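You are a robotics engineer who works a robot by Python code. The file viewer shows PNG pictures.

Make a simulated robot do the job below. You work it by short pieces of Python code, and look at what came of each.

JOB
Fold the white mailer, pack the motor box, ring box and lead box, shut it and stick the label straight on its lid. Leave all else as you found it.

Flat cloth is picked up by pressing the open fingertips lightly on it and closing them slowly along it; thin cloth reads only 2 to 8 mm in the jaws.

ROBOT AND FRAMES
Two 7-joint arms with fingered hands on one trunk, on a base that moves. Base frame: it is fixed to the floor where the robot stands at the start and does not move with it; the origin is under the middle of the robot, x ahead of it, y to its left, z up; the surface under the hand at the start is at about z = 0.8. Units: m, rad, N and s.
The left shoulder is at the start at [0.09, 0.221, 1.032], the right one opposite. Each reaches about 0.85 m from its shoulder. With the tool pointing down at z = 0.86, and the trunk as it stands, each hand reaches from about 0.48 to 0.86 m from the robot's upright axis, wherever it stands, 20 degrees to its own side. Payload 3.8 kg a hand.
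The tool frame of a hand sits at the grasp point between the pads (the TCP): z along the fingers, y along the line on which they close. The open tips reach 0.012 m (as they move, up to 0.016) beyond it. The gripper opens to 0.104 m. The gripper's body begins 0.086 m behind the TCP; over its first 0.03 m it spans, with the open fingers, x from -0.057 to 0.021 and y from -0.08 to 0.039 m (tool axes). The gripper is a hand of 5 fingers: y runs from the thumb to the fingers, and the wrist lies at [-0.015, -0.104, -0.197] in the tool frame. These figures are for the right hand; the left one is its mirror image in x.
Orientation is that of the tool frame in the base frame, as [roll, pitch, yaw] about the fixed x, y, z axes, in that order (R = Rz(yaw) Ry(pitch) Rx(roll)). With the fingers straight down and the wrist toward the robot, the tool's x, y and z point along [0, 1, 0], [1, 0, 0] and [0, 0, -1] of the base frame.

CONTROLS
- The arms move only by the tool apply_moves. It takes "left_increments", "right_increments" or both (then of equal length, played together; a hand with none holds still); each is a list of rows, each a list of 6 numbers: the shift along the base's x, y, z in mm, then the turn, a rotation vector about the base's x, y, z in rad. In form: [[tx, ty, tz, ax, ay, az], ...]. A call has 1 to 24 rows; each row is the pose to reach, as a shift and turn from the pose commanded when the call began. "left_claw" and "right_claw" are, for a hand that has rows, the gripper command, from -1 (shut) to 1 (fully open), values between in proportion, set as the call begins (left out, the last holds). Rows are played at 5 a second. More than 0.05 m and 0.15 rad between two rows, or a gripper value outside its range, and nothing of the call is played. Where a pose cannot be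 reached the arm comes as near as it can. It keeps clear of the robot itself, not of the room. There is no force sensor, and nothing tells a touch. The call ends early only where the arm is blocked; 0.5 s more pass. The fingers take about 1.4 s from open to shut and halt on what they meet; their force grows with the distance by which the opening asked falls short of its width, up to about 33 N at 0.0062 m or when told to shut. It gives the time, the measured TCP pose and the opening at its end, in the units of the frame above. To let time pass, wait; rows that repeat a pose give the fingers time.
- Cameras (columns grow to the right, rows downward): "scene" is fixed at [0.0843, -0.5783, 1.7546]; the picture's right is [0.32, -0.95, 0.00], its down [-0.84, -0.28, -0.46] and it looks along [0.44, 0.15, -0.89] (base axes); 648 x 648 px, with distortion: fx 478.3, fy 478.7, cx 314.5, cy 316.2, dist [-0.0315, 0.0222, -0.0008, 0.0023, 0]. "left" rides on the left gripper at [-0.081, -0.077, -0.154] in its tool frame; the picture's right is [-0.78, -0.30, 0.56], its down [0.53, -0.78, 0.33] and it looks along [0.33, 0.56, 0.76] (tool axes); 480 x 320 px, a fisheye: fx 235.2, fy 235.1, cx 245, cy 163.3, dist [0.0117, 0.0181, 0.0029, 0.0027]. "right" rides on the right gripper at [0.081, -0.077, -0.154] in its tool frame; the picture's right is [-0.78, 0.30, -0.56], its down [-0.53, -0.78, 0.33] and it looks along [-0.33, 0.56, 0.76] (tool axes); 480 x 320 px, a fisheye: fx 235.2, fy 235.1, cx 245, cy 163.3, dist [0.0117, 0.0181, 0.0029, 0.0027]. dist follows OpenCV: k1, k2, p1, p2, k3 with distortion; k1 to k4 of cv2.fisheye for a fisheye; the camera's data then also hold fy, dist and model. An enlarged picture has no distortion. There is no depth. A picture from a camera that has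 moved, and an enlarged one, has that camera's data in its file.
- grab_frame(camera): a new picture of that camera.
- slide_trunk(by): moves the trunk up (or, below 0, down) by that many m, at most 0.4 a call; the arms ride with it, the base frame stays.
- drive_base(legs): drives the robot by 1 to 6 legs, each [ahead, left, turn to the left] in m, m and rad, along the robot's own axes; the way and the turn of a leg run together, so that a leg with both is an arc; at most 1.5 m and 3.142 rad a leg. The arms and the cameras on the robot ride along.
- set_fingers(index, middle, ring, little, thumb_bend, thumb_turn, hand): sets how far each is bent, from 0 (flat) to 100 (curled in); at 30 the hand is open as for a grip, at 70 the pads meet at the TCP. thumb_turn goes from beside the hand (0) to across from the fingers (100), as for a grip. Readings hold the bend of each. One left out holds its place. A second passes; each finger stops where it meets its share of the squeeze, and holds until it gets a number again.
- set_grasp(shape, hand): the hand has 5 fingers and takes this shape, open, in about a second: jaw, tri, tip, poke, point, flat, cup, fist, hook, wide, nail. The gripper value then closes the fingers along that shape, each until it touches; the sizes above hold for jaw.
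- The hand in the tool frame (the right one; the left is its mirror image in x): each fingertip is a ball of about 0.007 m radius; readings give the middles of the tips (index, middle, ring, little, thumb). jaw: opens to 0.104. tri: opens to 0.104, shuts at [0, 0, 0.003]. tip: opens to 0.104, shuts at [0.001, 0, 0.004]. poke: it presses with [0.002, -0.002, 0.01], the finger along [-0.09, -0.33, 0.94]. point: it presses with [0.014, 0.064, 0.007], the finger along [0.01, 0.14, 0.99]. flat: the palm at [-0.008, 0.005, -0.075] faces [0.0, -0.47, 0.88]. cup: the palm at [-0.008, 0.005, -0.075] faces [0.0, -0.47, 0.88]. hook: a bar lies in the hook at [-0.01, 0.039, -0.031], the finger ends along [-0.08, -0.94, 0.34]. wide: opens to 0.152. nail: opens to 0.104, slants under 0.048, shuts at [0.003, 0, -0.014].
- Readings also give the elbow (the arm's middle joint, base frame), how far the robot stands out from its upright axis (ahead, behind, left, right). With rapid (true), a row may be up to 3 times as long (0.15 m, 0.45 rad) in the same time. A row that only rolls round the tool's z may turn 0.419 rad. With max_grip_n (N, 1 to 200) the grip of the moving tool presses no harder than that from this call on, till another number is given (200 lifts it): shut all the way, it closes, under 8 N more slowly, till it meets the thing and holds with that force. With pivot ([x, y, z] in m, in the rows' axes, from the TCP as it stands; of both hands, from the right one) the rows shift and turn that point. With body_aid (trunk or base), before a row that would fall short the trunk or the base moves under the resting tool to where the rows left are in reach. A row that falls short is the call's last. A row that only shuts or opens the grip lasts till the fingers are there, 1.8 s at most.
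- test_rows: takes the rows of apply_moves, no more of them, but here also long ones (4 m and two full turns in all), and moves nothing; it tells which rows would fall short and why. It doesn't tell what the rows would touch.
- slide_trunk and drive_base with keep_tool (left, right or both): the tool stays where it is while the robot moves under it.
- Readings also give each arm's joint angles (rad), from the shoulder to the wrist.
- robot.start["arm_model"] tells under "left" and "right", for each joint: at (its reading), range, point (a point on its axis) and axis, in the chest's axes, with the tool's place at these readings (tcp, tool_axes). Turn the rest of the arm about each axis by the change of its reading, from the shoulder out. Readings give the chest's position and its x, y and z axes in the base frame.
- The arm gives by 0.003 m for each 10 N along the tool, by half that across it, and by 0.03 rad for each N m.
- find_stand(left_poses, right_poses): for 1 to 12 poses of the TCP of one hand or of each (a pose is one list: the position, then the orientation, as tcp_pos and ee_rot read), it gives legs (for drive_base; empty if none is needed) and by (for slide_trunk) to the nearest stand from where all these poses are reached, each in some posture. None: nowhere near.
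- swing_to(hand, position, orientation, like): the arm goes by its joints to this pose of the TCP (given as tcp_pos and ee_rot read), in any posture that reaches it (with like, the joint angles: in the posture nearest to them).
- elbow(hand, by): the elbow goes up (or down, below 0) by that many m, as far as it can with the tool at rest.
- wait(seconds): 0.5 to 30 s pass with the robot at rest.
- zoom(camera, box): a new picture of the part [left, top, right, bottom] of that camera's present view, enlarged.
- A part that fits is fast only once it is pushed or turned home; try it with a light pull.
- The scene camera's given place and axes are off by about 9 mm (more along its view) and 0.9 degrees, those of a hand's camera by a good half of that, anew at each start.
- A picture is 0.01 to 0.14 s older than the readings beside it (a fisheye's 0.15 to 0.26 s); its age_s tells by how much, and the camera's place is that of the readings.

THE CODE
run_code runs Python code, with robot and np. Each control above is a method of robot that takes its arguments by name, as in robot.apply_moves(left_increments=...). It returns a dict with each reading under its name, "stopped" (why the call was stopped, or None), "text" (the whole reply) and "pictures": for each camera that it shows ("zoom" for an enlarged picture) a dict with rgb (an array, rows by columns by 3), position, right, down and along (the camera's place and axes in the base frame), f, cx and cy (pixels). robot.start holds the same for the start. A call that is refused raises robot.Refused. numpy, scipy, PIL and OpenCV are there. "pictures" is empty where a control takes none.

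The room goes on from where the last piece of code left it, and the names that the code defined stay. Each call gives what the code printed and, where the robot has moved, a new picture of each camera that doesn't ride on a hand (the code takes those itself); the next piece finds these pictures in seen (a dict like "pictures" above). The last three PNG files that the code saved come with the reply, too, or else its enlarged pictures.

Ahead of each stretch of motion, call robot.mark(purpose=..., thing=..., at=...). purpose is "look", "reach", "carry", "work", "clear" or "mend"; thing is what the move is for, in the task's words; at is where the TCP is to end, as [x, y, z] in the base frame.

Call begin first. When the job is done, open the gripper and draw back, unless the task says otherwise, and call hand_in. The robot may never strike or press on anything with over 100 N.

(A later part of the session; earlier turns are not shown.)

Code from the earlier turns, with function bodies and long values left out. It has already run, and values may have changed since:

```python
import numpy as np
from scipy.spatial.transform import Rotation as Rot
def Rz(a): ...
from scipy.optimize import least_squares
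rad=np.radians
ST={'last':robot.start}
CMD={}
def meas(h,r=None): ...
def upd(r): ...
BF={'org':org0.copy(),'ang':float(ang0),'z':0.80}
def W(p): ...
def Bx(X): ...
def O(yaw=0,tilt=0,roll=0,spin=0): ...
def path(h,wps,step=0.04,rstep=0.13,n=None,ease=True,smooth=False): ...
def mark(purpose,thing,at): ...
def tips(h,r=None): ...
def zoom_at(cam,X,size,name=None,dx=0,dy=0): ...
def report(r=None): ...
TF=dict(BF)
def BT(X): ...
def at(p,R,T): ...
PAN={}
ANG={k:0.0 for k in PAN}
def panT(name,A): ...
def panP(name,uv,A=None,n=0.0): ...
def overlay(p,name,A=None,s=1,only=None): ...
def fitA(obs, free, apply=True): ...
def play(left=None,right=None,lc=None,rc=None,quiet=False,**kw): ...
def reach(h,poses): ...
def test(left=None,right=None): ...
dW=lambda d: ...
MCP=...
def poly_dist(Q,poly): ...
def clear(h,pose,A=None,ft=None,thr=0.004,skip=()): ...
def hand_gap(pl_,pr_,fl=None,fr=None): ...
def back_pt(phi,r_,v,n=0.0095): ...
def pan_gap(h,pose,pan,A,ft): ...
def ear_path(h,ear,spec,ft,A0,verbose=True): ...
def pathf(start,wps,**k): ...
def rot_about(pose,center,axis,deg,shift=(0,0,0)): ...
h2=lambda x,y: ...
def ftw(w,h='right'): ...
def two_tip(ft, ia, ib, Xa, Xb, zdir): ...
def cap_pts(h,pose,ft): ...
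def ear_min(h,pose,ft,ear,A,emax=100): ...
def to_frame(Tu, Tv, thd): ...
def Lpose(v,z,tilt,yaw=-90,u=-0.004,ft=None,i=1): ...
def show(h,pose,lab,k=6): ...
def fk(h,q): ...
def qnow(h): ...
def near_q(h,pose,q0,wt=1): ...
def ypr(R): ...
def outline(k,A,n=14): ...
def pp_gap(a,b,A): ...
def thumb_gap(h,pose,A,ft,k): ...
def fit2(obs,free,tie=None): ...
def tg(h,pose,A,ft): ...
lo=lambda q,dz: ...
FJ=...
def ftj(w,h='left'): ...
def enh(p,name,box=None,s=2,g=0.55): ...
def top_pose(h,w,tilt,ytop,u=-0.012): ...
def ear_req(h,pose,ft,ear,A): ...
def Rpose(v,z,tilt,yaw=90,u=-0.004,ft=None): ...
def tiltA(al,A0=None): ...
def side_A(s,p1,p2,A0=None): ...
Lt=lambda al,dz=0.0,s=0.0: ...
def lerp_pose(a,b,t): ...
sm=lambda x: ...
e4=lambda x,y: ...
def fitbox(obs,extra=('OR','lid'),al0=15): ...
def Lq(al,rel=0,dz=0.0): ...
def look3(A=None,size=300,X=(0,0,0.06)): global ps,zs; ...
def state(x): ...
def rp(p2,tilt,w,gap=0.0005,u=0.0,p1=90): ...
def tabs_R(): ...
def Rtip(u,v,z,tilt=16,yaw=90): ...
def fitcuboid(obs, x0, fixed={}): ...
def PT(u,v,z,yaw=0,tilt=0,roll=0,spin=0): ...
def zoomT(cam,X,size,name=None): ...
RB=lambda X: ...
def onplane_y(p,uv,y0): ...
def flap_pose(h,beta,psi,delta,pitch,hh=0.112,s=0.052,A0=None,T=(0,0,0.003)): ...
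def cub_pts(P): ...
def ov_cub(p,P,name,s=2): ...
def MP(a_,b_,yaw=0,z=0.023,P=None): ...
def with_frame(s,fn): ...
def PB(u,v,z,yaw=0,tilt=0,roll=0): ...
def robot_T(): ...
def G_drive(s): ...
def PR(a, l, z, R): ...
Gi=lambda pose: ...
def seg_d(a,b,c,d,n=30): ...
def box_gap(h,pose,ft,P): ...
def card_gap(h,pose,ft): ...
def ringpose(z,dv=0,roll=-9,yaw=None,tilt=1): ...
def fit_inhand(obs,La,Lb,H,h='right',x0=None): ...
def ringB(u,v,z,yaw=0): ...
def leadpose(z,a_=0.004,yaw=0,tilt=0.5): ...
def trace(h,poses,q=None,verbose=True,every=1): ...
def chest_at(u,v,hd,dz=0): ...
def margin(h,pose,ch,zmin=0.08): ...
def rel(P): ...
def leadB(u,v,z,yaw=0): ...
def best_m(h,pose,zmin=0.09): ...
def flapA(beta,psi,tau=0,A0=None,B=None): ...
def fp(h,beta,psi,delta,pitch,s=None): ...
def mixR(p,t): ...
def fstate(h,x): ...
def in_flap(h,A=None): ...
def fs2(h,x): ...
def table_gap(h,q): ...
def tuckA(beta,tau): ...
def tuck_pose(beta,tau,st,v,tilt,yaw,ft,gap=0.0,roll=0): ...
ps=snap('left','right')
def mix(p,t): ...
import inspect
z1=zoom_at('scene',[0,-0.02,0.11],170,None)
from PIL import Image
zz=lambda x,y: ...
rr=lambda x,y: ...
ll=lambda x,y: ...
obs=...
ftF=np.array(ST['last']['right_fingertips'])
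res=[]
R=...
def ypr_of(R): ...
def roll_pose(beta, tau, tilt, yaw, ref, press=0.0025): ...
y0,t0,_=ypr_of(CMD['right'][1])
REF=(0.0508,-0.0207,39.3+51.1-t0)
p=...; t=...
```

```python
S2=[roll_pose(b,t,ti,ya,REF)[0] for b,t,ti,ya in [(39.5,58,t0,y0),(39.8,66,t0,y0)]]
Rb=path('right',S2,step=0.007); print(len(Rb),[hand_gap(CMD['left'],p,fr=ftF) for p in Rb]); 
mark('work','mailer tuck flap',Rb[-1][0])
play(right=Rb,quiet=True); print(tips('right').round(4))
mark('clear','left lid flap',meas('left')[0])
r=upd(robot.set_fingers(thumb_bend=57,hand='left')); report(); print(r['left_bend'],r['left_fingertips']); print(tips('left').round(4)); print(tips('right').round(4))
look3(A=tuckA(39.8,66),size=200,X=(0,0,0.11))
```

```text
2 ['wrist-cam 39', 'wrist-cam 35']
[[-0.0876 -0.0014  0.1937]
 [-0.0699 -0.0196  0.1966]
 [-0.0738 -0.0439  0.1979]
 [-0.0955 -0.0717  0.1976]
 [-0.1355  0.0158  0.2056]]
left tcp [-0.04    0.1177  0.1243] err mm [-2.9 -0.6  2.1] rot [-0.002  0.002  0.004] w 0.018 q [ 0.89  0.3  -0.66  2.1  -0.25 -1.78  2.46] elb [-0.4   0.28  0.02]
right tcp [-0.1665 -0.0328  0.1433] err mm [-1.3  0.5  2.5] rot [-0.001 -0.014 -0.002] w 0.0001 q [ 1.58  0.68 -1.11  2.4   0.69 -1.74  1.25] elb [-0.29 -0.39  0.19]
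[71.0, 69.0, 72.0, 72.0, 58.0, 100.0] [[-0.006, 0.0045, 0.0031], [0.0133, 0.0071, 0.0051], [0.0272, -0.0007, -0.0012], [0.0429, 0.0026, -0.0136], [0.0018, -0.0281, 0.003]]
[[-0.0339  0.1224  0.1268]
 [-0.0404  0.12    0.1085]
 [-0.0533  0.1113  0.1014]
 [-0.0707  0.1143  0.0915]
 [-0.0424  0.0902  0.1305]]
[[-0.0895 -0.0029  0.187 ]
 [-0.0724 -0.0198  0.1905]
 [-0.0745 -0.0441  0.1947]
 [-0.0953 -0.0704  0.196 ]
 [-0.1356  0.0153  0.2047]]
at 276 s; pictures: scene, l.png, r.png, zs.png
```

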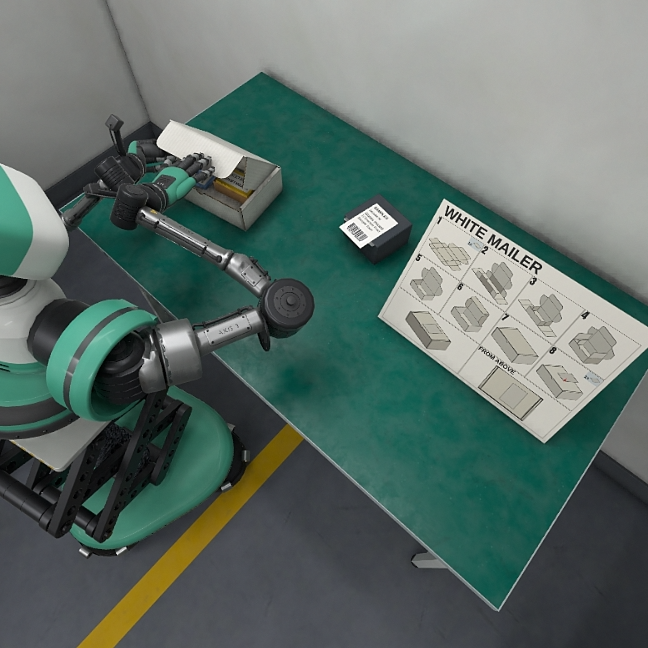

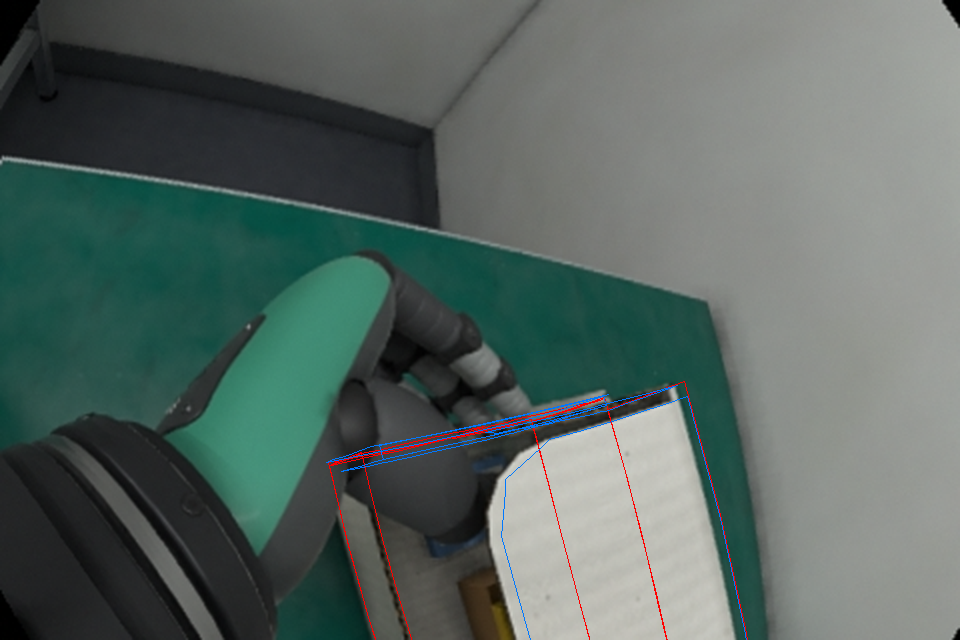

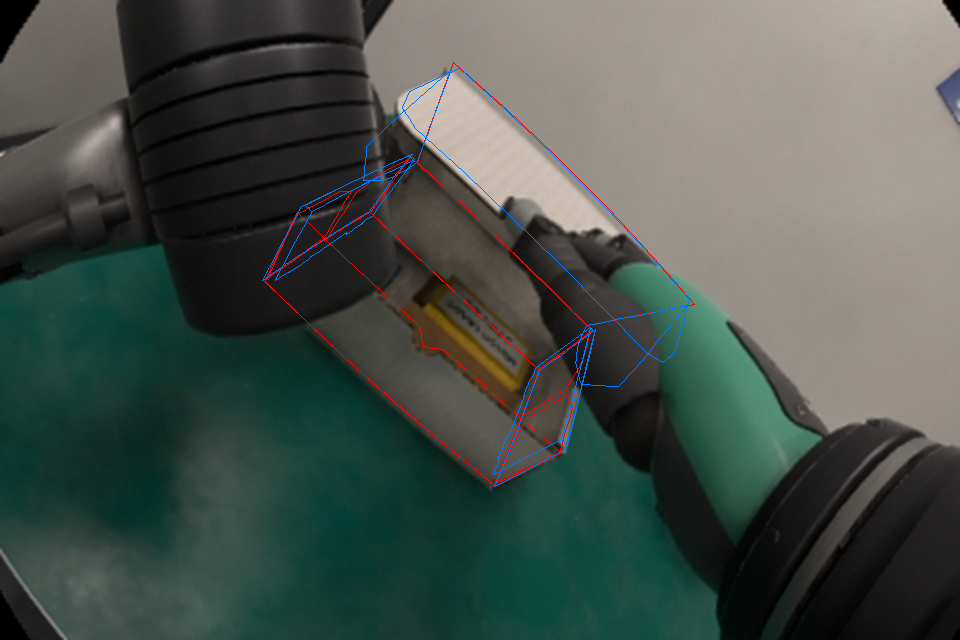

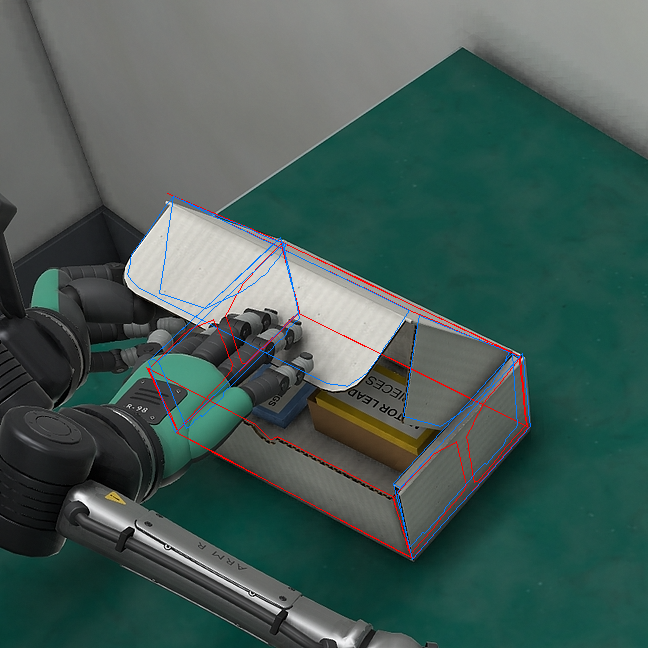

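```python
r=ST['last']; print(r['right_bend'],r['right_shape'],r['right_gripper_width'],r['right_fingertips'])
r2=robot.grab_frame(camera='scene'); print(r2['text'][:1500])
z1=zoom_at('scene',[0,-0.02,0.11],170,None)
Image.fromarray(z1['rgb']).resize((1296,1296),Image.LANCZOS).save('z1.png')
Image.fromarray(ps['right']['rgb'][20:270,100:350]).resize((1000,1000),Image.LANCZOS).save('r.png')
Image.fromarray(ps['left']['rgb'][160:320,140:400]).resize((1040,640),Image.LANCZOS).save('l.png')
```

```text
[3.0, 2.0, 0.0, 2.0, 70.0, 0.0] flat 0.0001 [[0.0108, 0.0911, -0.0183], [-0.0096, 0.1041, -0.0179], [-0.0328, 0.0979, -0.0241], [-0.0535, 0.073, -0.0329], [0.0393, 0.0574, -0.047]]
taken
at 276 s; pictures: z1.png, r.png, l.png
```

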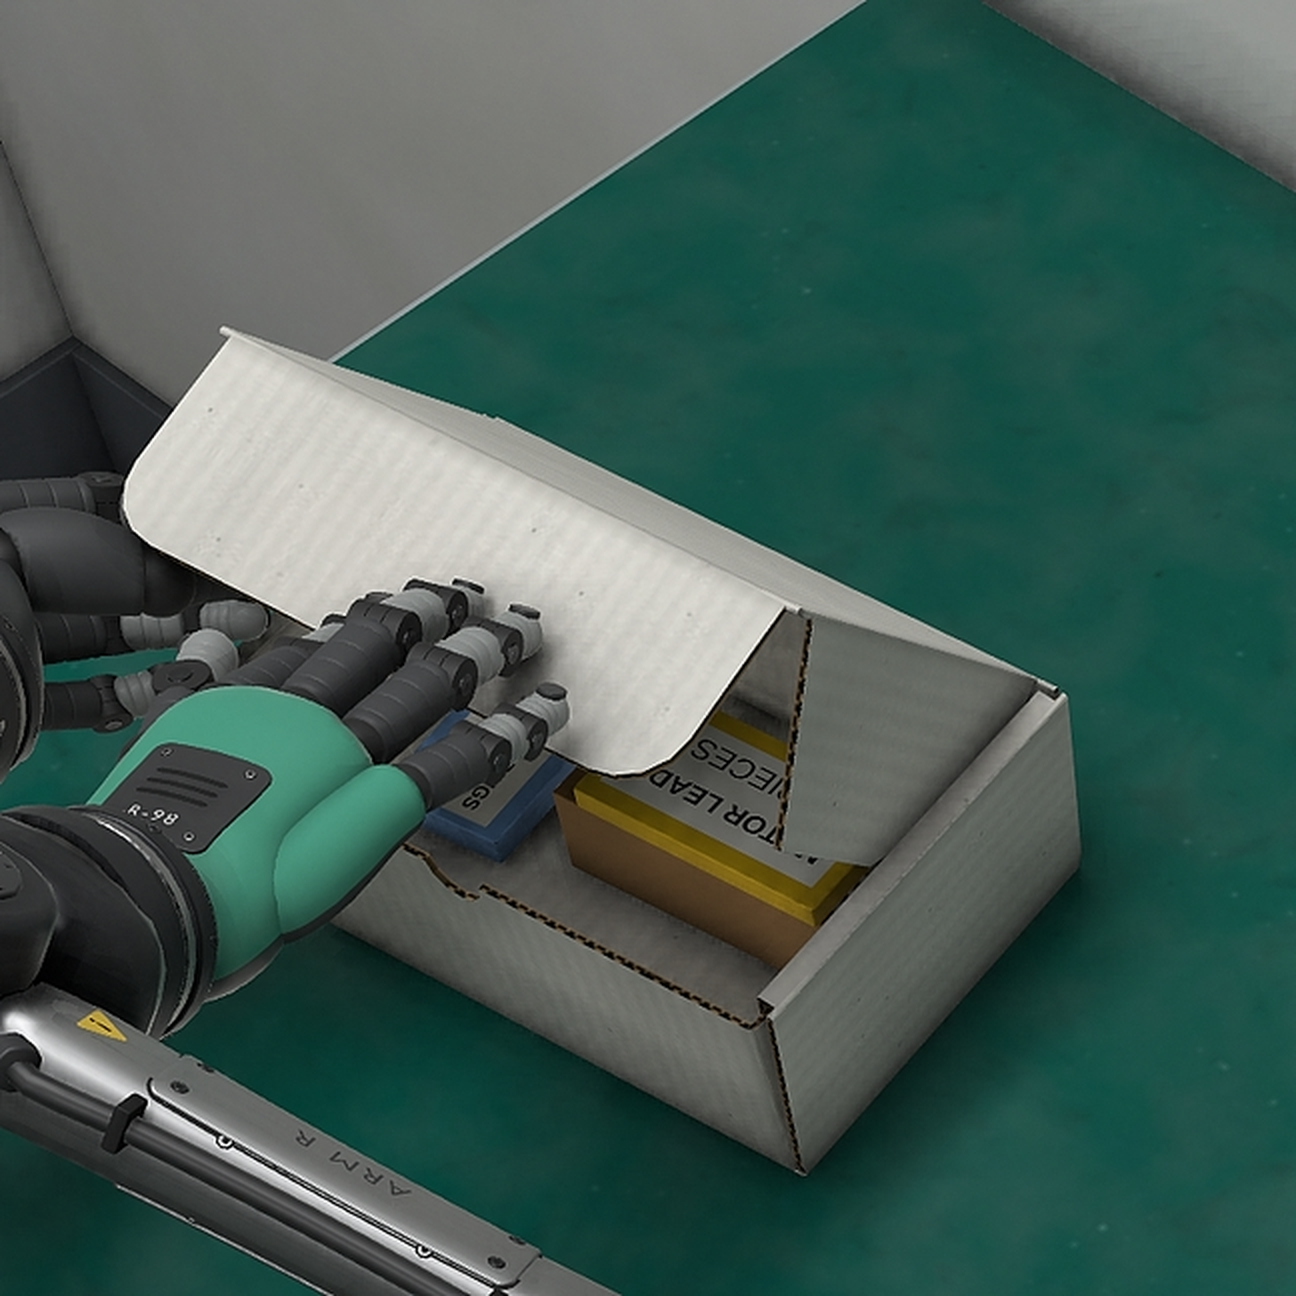

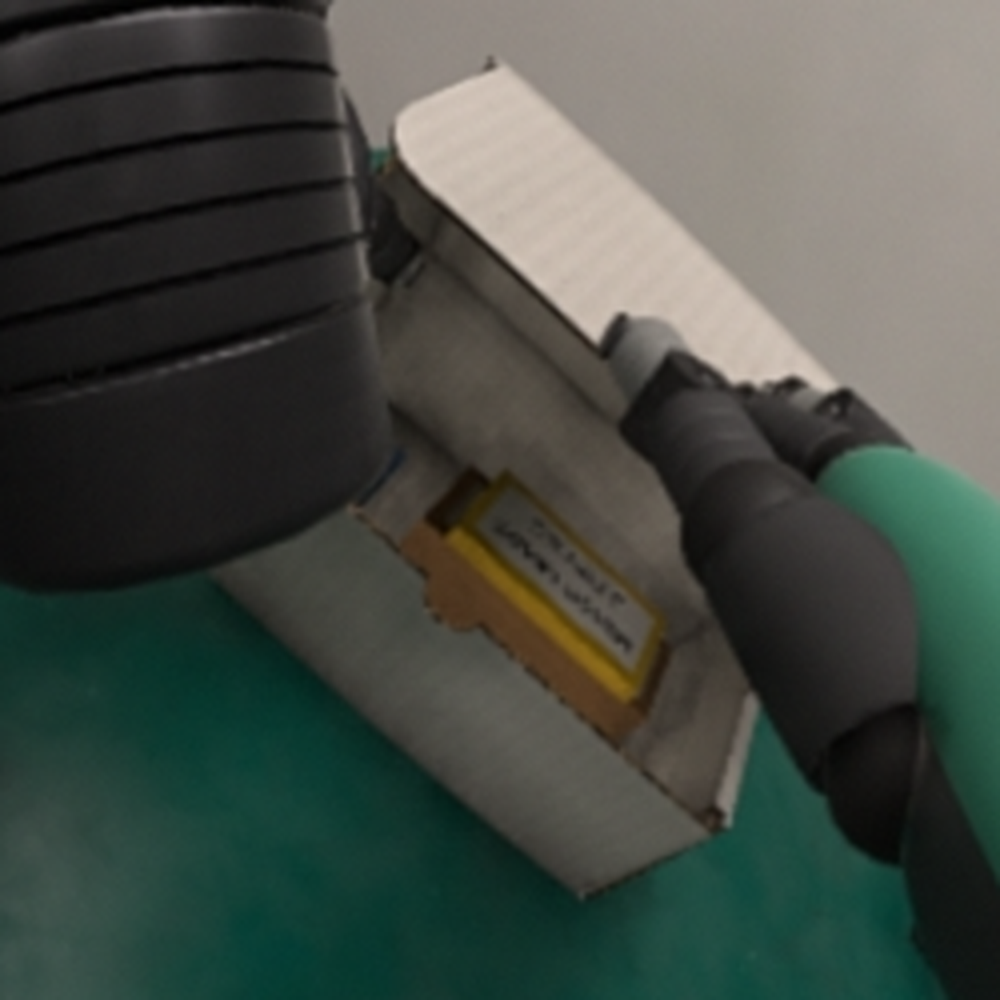

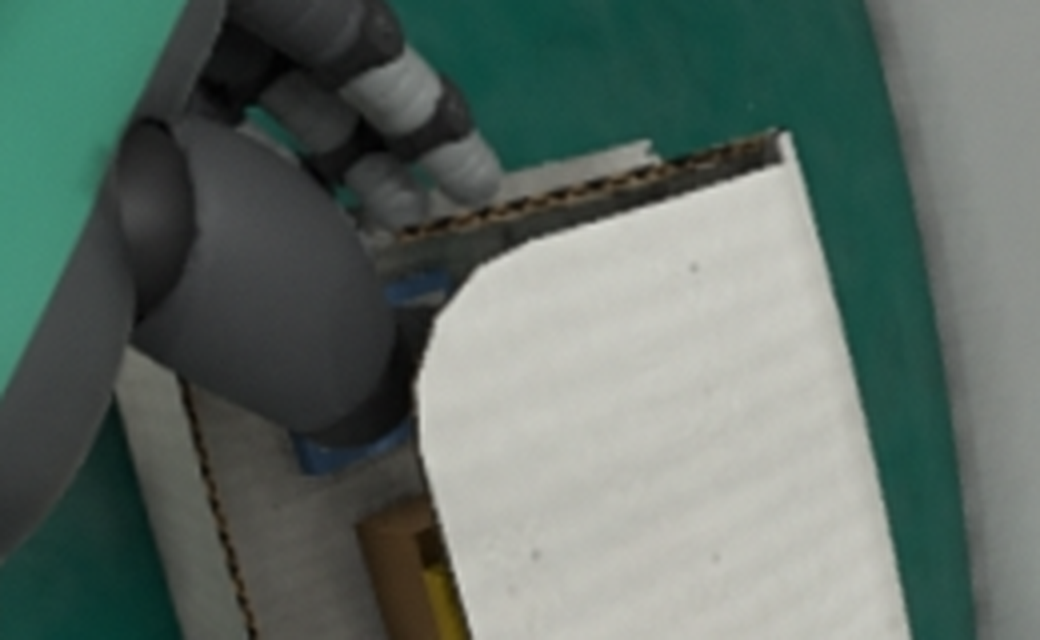

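```python
obs=[(z1,zz(223,330),'lid',(0.313,0.111)),(z1,zz(802,611),'lid',(0.313,-0.111)),(z1,zz(805,1173),'OR',(-0.081,-0.121)),(z1,zz(1081,860),'OR',(0.081,-0.121)),(z1,zz(1066,696),'OR',(0.081,-0.201)),(z1,zz(774,1014),'OR',(-0.081,-0.201)),
(z1,zz(613,776),'tuck',(0.386,-0.085)),(z1,zz(690,742),'tuck',(0.366,-0.106)),(z1,zz(132,470),'tuck',(0.366,0.106)),(z1,zz(140,540),'tuck',(0.386,0.085)),
(ps['left'],ll(783,133),'lid',(0.313,0.111)),(ps['left'],ll(416,385),'tuck',(0.386,0.085)),(ps['left'],ll(530,242),'tuck',(0.366,0.106)),(ps['left'],ll(650,143),'OL',(0.081,0.201)),
(ps['right'],rr(492,62),'lid',(0.313,0.111)),(ps['right'],rr(584,897),'OR',(-0.081,-0.121)),(ps['right'],rr(724,826),'OR',(-0.081,-0.201))]
A=fitA(obs,['du','dv','th','lid','tuck'])
R,t=panT('tuck',ANG); print(((tips('right')-t)@R-[0.313,0,0.001]).round(4))
ftL=np.array(ST['last']['left_fingertips']); print(clear('left',meas('left'),thr=0.015)); print(tips('left').round(4))
P0,R0=CMD['left']; 
ftO=ftj(0.104)
BK=at([0.081+0.009,0.08,0.055],O(-32,-3,-15),ftO[0]); print('BK',Bx(BK[0]).round(3),reach('left',[BK]),clear('left',BK,ANG,ftO,thr=0.02),Bx(ftO@BK[1].T+BK[0]).round(3))
w1=(P0+dW([-0.032,0.003,0.003]),R0); w2=(P0+dW([-0.05,0.04,0.004]),R0); w3=(P0+dW([-0.045,0.085,0.01]),R0)
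for w in (w1,w2,w3): print(clear('left',w,ANG,ftL,thr=0.015),'|',hand_gap(w,meas('right')),reach('left',[w]))
print(Rot.from_matrix(BK[1]@R0.T).magnitude(), Rz(-BF['ang'])@R0)
```

```text
{'du': -0.1, 'dv': 0.1, 'th': -0.2, 'lid': 40.9, 'tuck': 63.8} res mm [2.  1.2 1.6 0.9 3.  3.1 5.7 1.  1.7 2.9 0.3 7.2 2.9 3.5 2.8 2.2 3.8]
frame in T [0.1488 0.0186 0.0007] 12.24629535083535
[[ 0.0655 -0.0032 -0.0095]
 [ 0.0481 -0.0201 -0.0083]
 [ 0.0489 -0.0444 -0.0129]
 [ 0.0686 -0.0708 -0.0197]
 [ 0.1054  0.0149 -0.0387]]
F:l2+8 tuck:t1+6 FL:l3+5 DL:m3-3 OL:l3+1 SL:l3+1 IL:l3+2
[[-0.0341  0.1223  0.1268]
 [-0.0406  0.1198  0.1085]
 [-0.0535  0.1111  0.1014]
 [-0.071   0.114   0.0915]
 [-0.0425  0.09    0.1305]]
BK [0.044 0.117 0.059] [0.576] B:i3+2 lid:i2+5 tuck:cam+19 DL:palm+10 OL:m1+19 SL:i1+19 IL:i1+19 [[ 0.09   0.08   0.055]
 [ 0.099  0.094  0.05 ]
 [ 0.109  0.108  0.049]
 [ 0.117  0.125  0.064]
 [-0.007  0.149  0.06 ]]
F:l3+11 FL:l3+13 DL:i3+5 OL:r3+10 SL:r3+11 IL:r3+13 | wrist-cam 19 [0.331]
 | wrist-cam 43 [0.3024]
 | wrist-cam 83 [0.2983]
2.2687813858603763 [[-0.4446  0.1529  0.8826]
 [-0.222   0.9358 -0.274 ]
 [-0.8678 -0.3177 -0.3821]]
at 276 s; pictures: none, as the robot has not moved
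```

```python
w1=(P0+dW([-0.024,0.007,0.002]),R0); w2=(P0+dW([-0.038,0.035,0.002]),R0); w3=(P0+dW([-0.036,0.075,0.008]),lerp_pose((P0,R0),BK,0.06)[1])
La=path('left',[w1,w2,w3],step=0.02,smooth=True,ease=False)
for p in La: print(Bx(p[0]).round(3),clear('left',p,ANG,ftL,thr=0.012),'|',hand_gap(p,meas('right')))
m1=(W([-0.03,0.225,0.14]),lerp_pose((P0,R0),BK,0.45)[1]); m2=(W([0.035,0.19,0.11]),lerp_pose((P0,R0),BK,0.85)[1]); m3=(BK[0]+dW([0.016,0.02,0.01]),BK[1])
Lb=pathf(w3,[m1,m2,m3,BK],step=0.03,rstep=0.135,smooth=True)
for p in Lb: print(Bx(p[0]).round(3),clear('left',p,ANG,ftO,thr=0.015),'|',hand_gap(p,meas('right'),fl=ftO),'%.3f'%reach('left',[p])[0])
test(left=La+Lb)
```

```text
[-0.058  0.122  0.124] F:l3+4 FL:l3+6 DL:i3+4 OL:l3+4 SL:l3+7 IL:l3+7 | wrist-cam 26
[-0.068  0.136  0.124] DL:t3+8 | wrist-cam 31
[-0.076  0.155  0.124]  | wrist-cam 44
[-0.077  0.173  0.126]  | wrist-cam 67
[-0.073  0.193  0.13 ]  | wrist-cam 92
[-0.069  0.2    0.133]  | wrist-cam 110 0.304
[-0.065  0.205  0.135]  | wrist-cam 127 0.308
[-0.061  0.21   0.137]  | wrist-cam 145 0.315
[-0.055  0.214  0.138]  | t3-t3 152 0.324
[-0.05   0.218  0.139]  | t3-t3 159 0.336
[-0.044  0.221  0.14 ]  | t3-t3 166 0.350
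[-0.037  0.223  0.14 ]  | t3-t3 174 0.367
[-0.031  0.225  0.14 ]  | t3-t3 182 0.386
[-0.023  0.226  0.139]  | t3-t3 190 0.407
[-0.014  0.224  0.137]  | t3-t3 197 0.429
[-0.005  0.221  0.134]  | t3-t3 204 0.451
[0.005 0.216 0.13 ]  | cam-t3 205 0.474
[0.015 0.21  0.125]  | cam-t3 201 0.495
[0.024 0.202 0.119]  | cam-t3 195 0.516
[0.032 0.194 0.113]  | cam-t3 189 0.534
[0.039 0.184 0.105]  | cam-t3 182 0.551
[0.048 0.167 0.092]  | cam-t3 168 0.568
[0.056 0.149 0.078]  | cam-i3 152 0.584
[0.06  0.134 0.067]  | cam-i3 137 0.593
[0.044 0.117 0.059] B:i3+2 lid:i2+5 DL:palm+10 | cam-i3 114 0.576
left d 0.303..0.593 step 0.025 0.127 every row is in reach
at 276 s; pictures: scene
```

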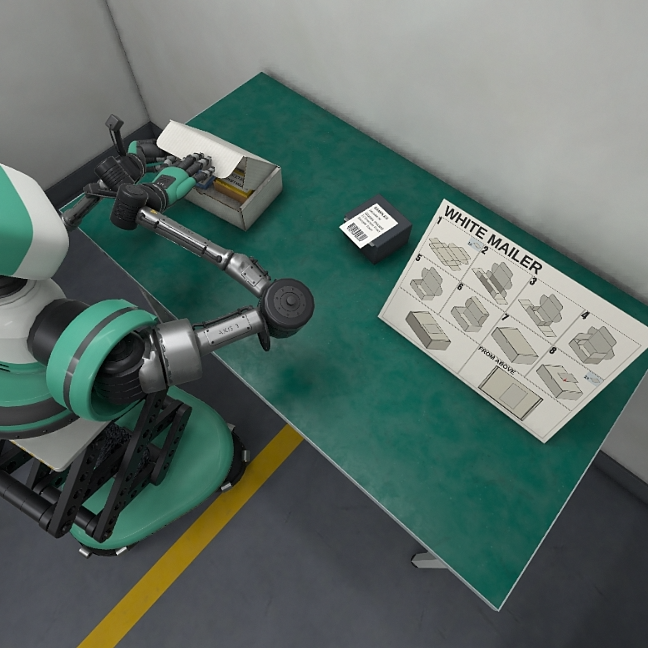

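```python
qs=trace('left',La+Lb,verbose=False)
for q in qs[::2]: print(q.round(2),table_gap('left',q))
P,R=BK; print('cam',Bx(P+R@np.array([-0.081,-0.077,-0.154])).round(3),'wrist',Bx(P+R@np.array([0.015,-0.104,-0.197])).round(3))
```

```text
[ 0.86  0.33 -0.66  2.18 -0.25 -1.81  2.45] (array([-0.309,  0.208,  0.014]), [0.067, 0.047, 0.057])
[ 0.8   0.44 -0.59  2.28 -0.18 -1.8   2.45] (array([-0.336,  0.234,  0.014]), [0.092, 0.072, 0.076])
[ 0.78  0.66 -0.49  2.32  0.06 -1.66  2.4 ] (array([-0.37 ,  0.284,  0.04 ]), [0.128, 0.108, 0.107])
[ 0.79  0.82 -0.43  2.3   0.27 -1.48  2.28] (array([-0.394,  0.316,  0.069]), [0.161, 0.141, 0.131])
[ 0.79  0.93 -0.39  2.24  0.46 -1.29  2.07] (array([-0.41 ,  0.334,  0.091]), [0.188, 0.168, 0.147])
[ 0.83  0.98 -0.37  2.14  0.66 -1.15  1.78] (array([-0.414,  0.343,  0.105]), [0.199, 0.179, 0.156])
[ 0.89  0.93 -0.34  2.    0.88 -1.1   1.38] (array([-0.399,  0.34 ,  0.105]), [0.185, 0.165, 0.153])
[ 1.02  0.86 -0.38  1.82  1.06 -1.14  0.98] (array([-0.369,  0.334,  0.109]), [0.161, 0.141, 0.146])
[ 1.16  0.75 -0.44  1.61  1.16 -1.22  0.62] (array([-0.328,  0.32 ,  0.116]), [0.13, 0.11, 0.132])
[ 1.28  0.6  -0.47  1.38  1.18 -1.34  0.31] (array([-0.285,  0.296,  0.126]), [0.106, 0.086, 0.116])
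[ 1.41  0.49 -0.54  1.16  1.2  -1.4   0.05] (array([-0.25 ,  0.274,  0.147]), [0.11, 0.09, 0.12])
[ 1.52  0.34 -0.66  0.9   1.21 -1.4  -0.18] (array([-0.216,  0.241,  0.17 ]), [0.126, 0.106, 0.136])
[ 1.49  0.33 -0.71  0.97  1.21 -1.39 -0.17] (array([-0.215,  0.235,  0.159]), [0.115, 0.095, 0.125])
cam [-0.034  0.122  0.233] wrist [0.    0.224 0.251]
at 276 s; pictures: none, as the robot has not moved
```

```python
mark('clear','left lid flap',La[-1][0])
play(left=La,quiet=True)
mark('reach','mailer rear wall',BK[0])
play(left=Lb,lc=1.0,max_grip_n=200)
print(tips('left').round(4),ST['last']['left_bend']); print(tips('right').round(4),ST['last']['right_bend'])
look3(size=200,X=(0,0,0.11))
```

```text
left tcp [0.0434 0.1189 0.0601] err mm [-0.7  1.5  0.7] rot [ 0.003 -0.003  0.002] w 0.0968 q [ 1.49  0.35 -0.73  1.    1.22 -1.39 -0.16] elb [-0.31  0.29  0.16]
right tcp [-0.1659 -0.0338  0.1412] err mm [-0.9  0.1  0.4] rot [-0.    -0.008 -0.003] w 0.0961 q [ 1.58  0.68 -1.11  2.39  0.7  -1.74  1.25] elb [-0.29 -0.39  0.19]
[[ 0.0912  0.0821  0.0564]
 [ 0.0982  0.0951  0.0506]
 [ 0.1076  0.1088  0.0486]
 [ 0.1167  0.1264  0.0646]
 [-0.0075  0.1507  0.0613]] [30.0, 30.0, 30.0, 30.0, 34.0, 97.0]
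[[-0.0855 -0.0008  0.1911]
 [-0.0702 -0.0207  0.1908]
 [-0.0735 -0.0449  0.192 ]
 [-0.0937 -0.0719  0.1943]
 [-0.1346  0.0144  0.2024]] [1.0, 0.0, 0.0, 2.0, 70.0, 0.0]
at 283 s; pictures: scene, l.png, r.png, zs.png
```

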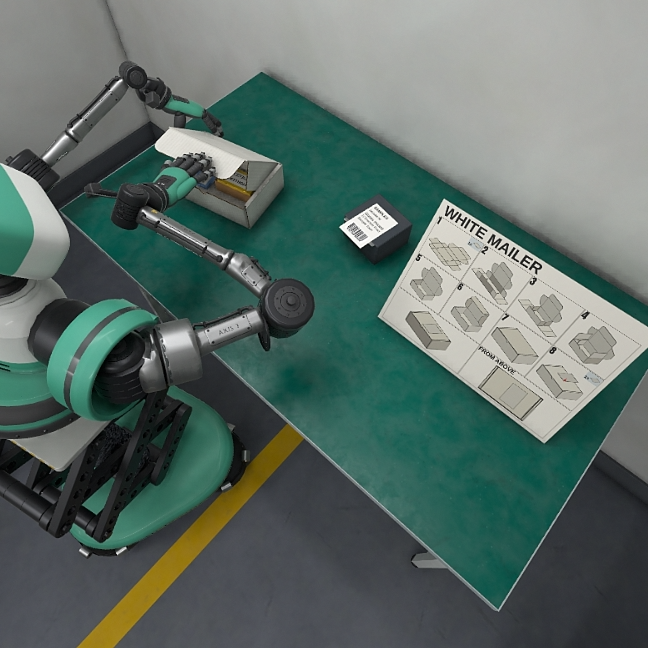

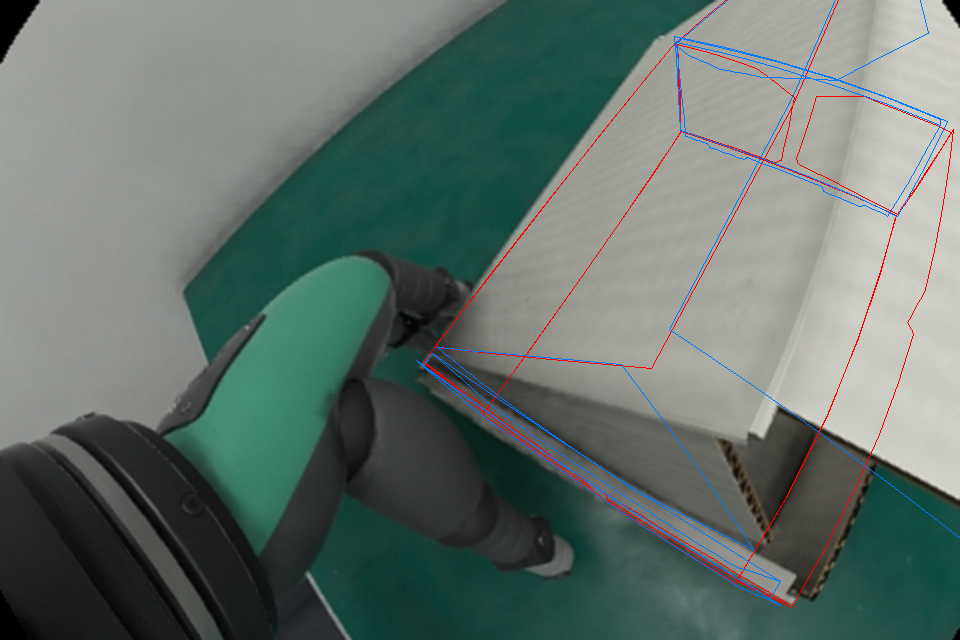

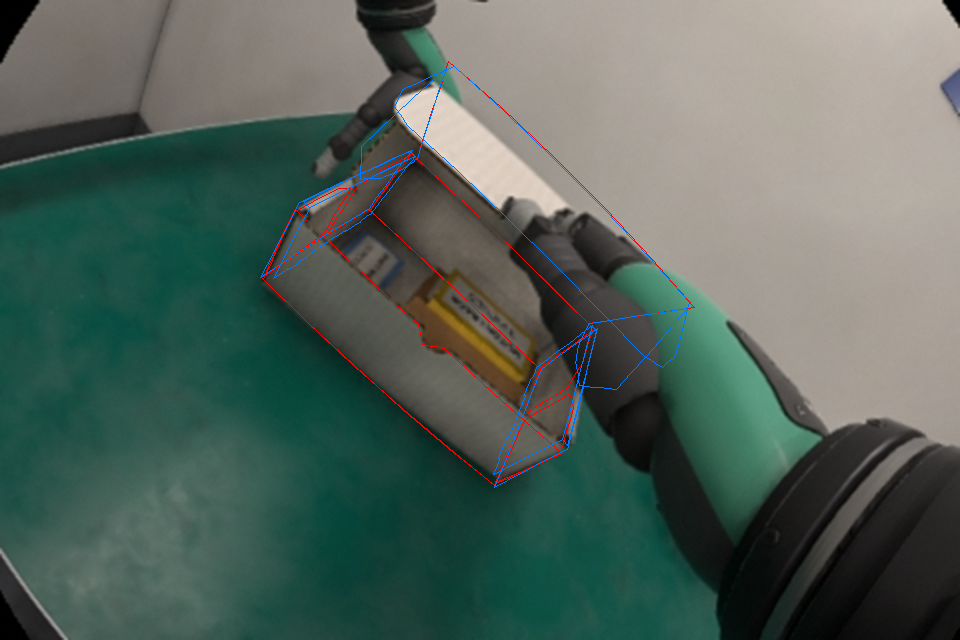

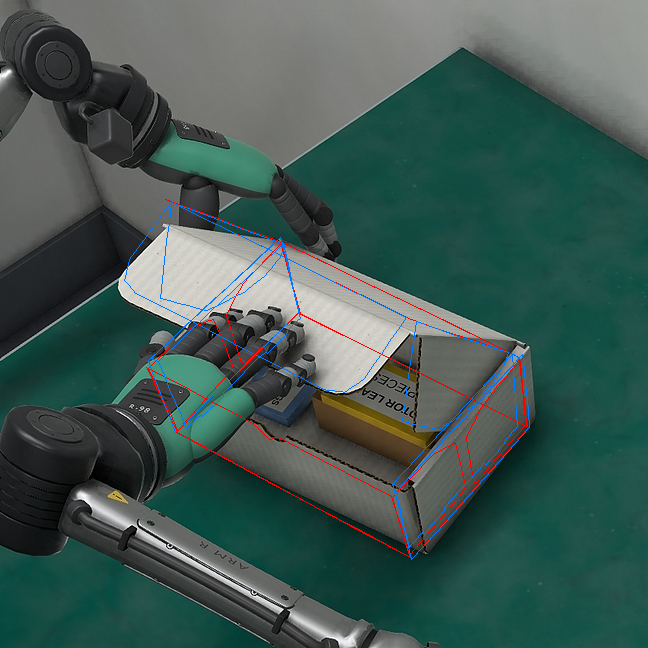

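```python
z1=zoom_at('scene',[0,-0.02,0.11],170,None)
Image.fromarray(z1['rgb']).resize((1296,1296),Image.LANCZOS).save('z1.png')
Image.fromarray(ps['right']['rgb'][20:270,100:350]).resize((1000,1000),Image.LANCZOS).save('r.png')
Image.fromarray(ps['left']['rgb'][0:320,180:480]).resize((1200,1280),Image.LANCZOS).save('l.png')
```

```text
at 283 s; pictures: z1.png, r.png, l.png
```

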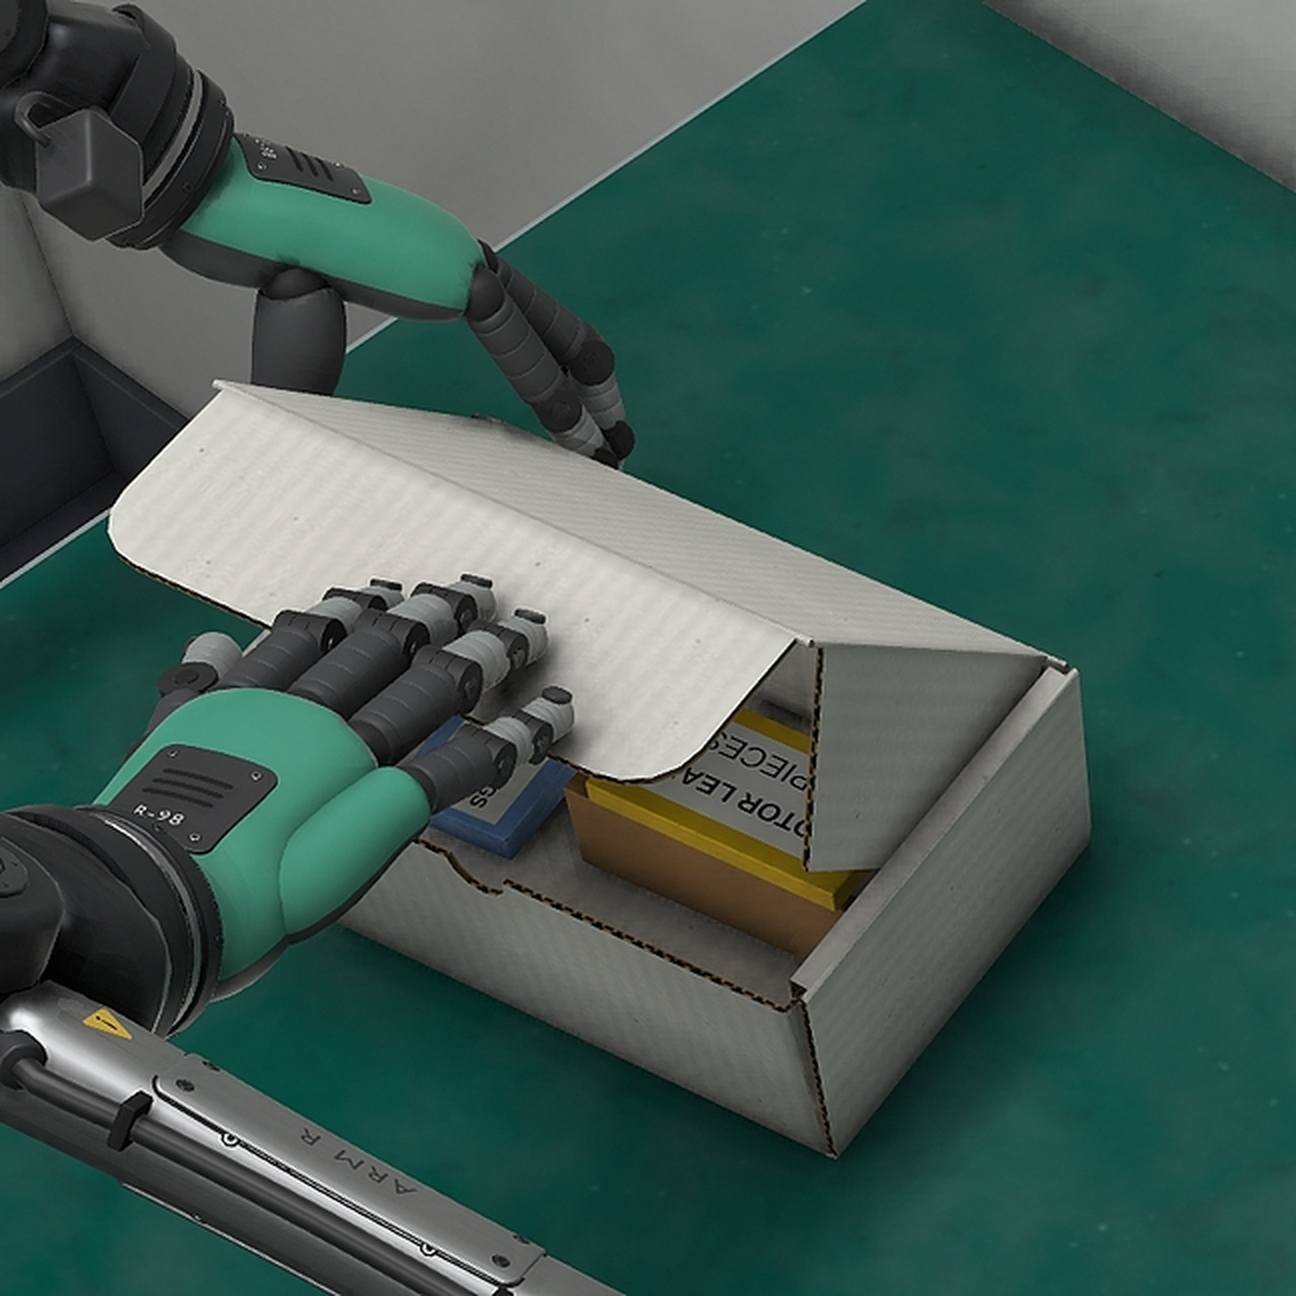

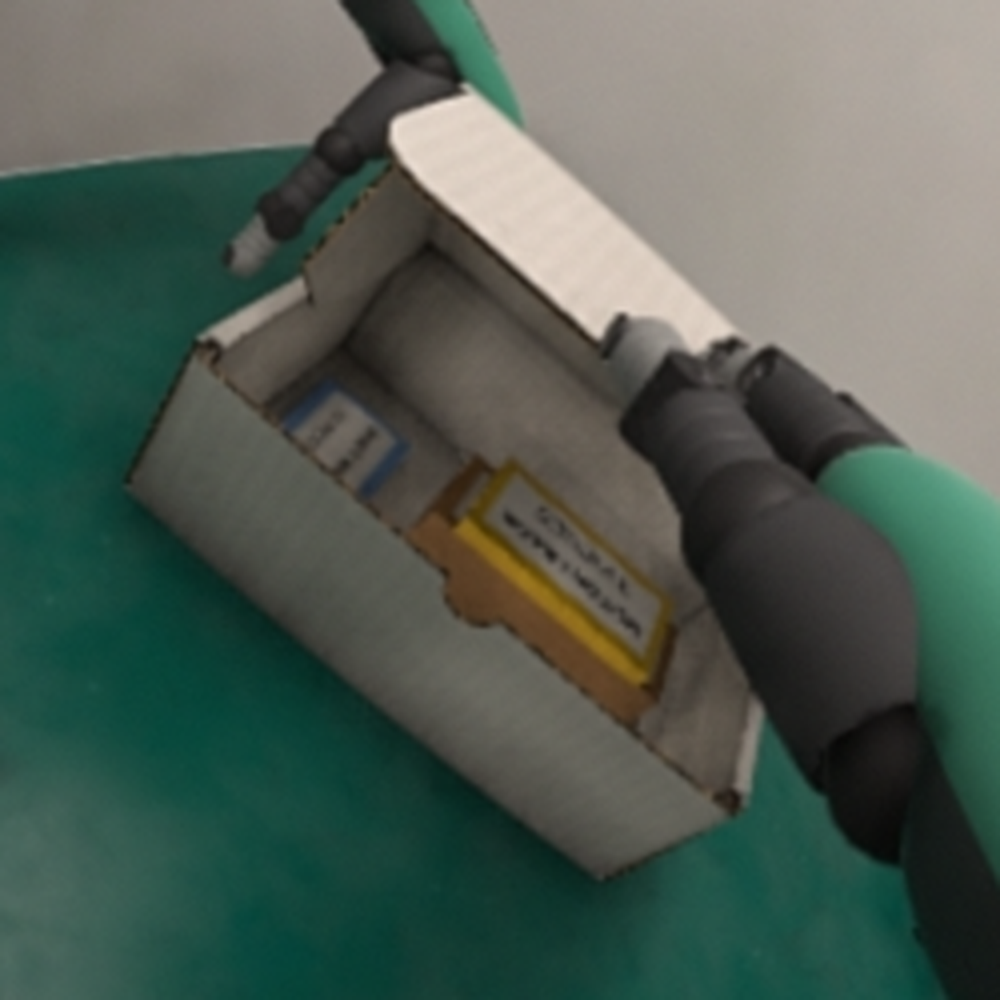

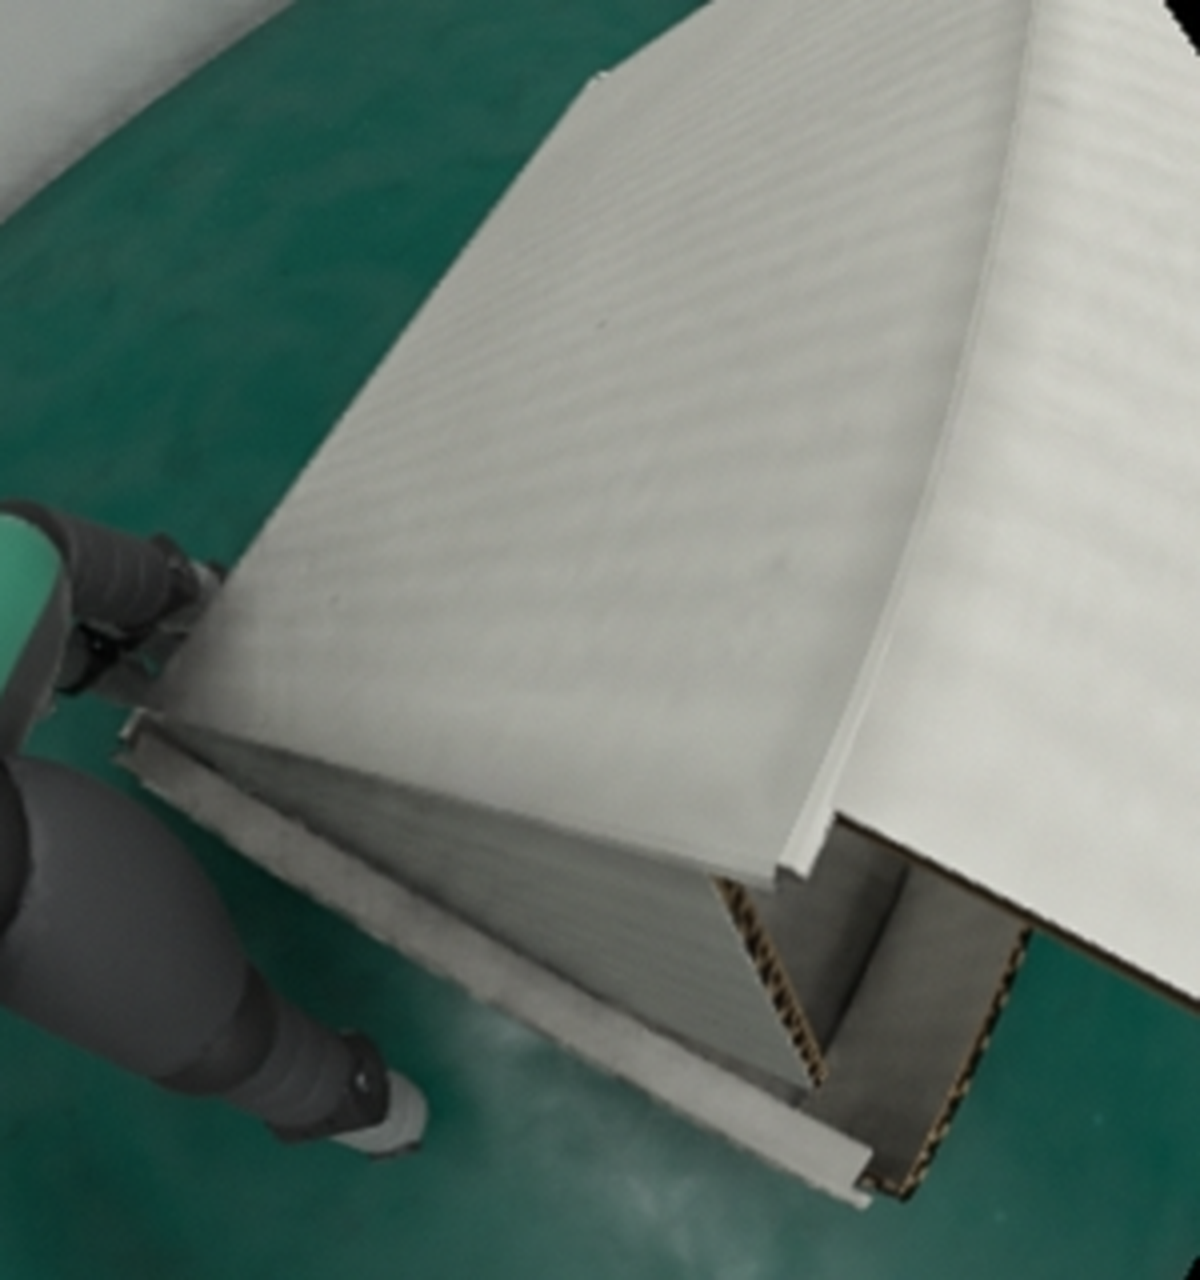

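```python
ll2=lambda x,y:(180+(x+0.5)/4-0.5,(y+0.5)/4-0.5)
obs=[(z1,zz(217,384),'lid',(0.313,0.111)),(z1,zz(813,642),'lid',(0.313,-0.111)),(z1,zz(835,1157),'OR',(-0.081,-0.121)),(z1,zz(1090,838),'OR',(0.081,-0.121)),(z1,zz(1076,673),'OR',(0.081,-0.201)),(z1,zz(806,998),'OR',(-0.081,-0.201)),
(z1,zz(622,782),'tuck',(0.386,-0.085)),(z1,zz(698,752),'tuck',(0.366,-0.106)),(z1,zz(116,505),'tuck',(0.366,0.106)),(z1,zz(124,560),'tuck',(0.386,0.085)),
(ps['left'],ll2(795,872),'lid',(0.313,0.111)),(ps['left'],ll2(868,1203),'OL',(-0.081,0.201)),(ps['left'],ll2(120,760),'OL',(0.081,0.201)),(ps['left'],ll2(598,75),'B',(0.1578,-0.119)),
(ps['right'],rr(463,85),'lid',(0.313,0.111)),(ps['right'],rr(600,880),'OR',(-0.081,-0.121)),(ps['right'],rr(746,806),'OR',(-0.081,-0.201)),(ps['right'],rr(128,485),'OL',(-0.081,0.121)),(ps['right'],rr(198,340),'OL',(-0.081,0.201))]
A=fitA(obs,['du','dv','th','lid','tuck'])
R,t=panT('tuck',ANG); print(((tips('right')-t)@R-[0.313,0,0.001]).round(4))
print(tips('left').round(4),clear('left',meas('left'),thr=0.015)); print(tips('right').round(4))
print(ypr_of(CMD['right'][1]),ypr_of(CMD['left'][1]))
overlay(ps['left'],'l.png',A=ANG,s=2); overlay(z1,'zs.png',A=ANG,s=1)
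```

```text
{'du': 3.8, 'dv': -1.0, 'th': 3.4, 'lid': 46.6, 'tuck': 44.8} res mm [2.3 0.5 0.4 1.5 3.7 2.  6.4 1.3 1.4 2.8 0.4 2.8 3.6 2.3 2.  3.5 2.  2.2 3. ]
frame in T [0.1528 0.0184 0.0007] 15.61351439754135
[[ 0.0542  0.0055 -0.0087]
 [ 0.04   -0.0152 -0.008 ]
 [ 0.0448 -0.0393 -0.0094]
 [ 0.0664 -0.065  -0.0124]
 [ 0.1019  0.0235 -0.0217]]
[[ 0.0921  0.0779  0.0564]
 [ 0.0998  0.0904  0.0506]
 [ 0.11    0.1035  0.0486]
 [ 0.1202  0.1206  0.0646]
 [-0.0024  0.1521  0.0613]] B:i3+4 lid:i2+7
[[-0.0892  0.0055  0.1911]
 [-0.075  -0.0152  0.1908]
 [-0.0798 -0.0393  0.192 ]
 [-0.1015 -0.065   0.1943]
 [-0.1373  0.0235  0.2024]]
[10.5 16.  -0. ] [-35.4  -3.  -15. ]
at 283 s; pictures: l.png, zs.png
```

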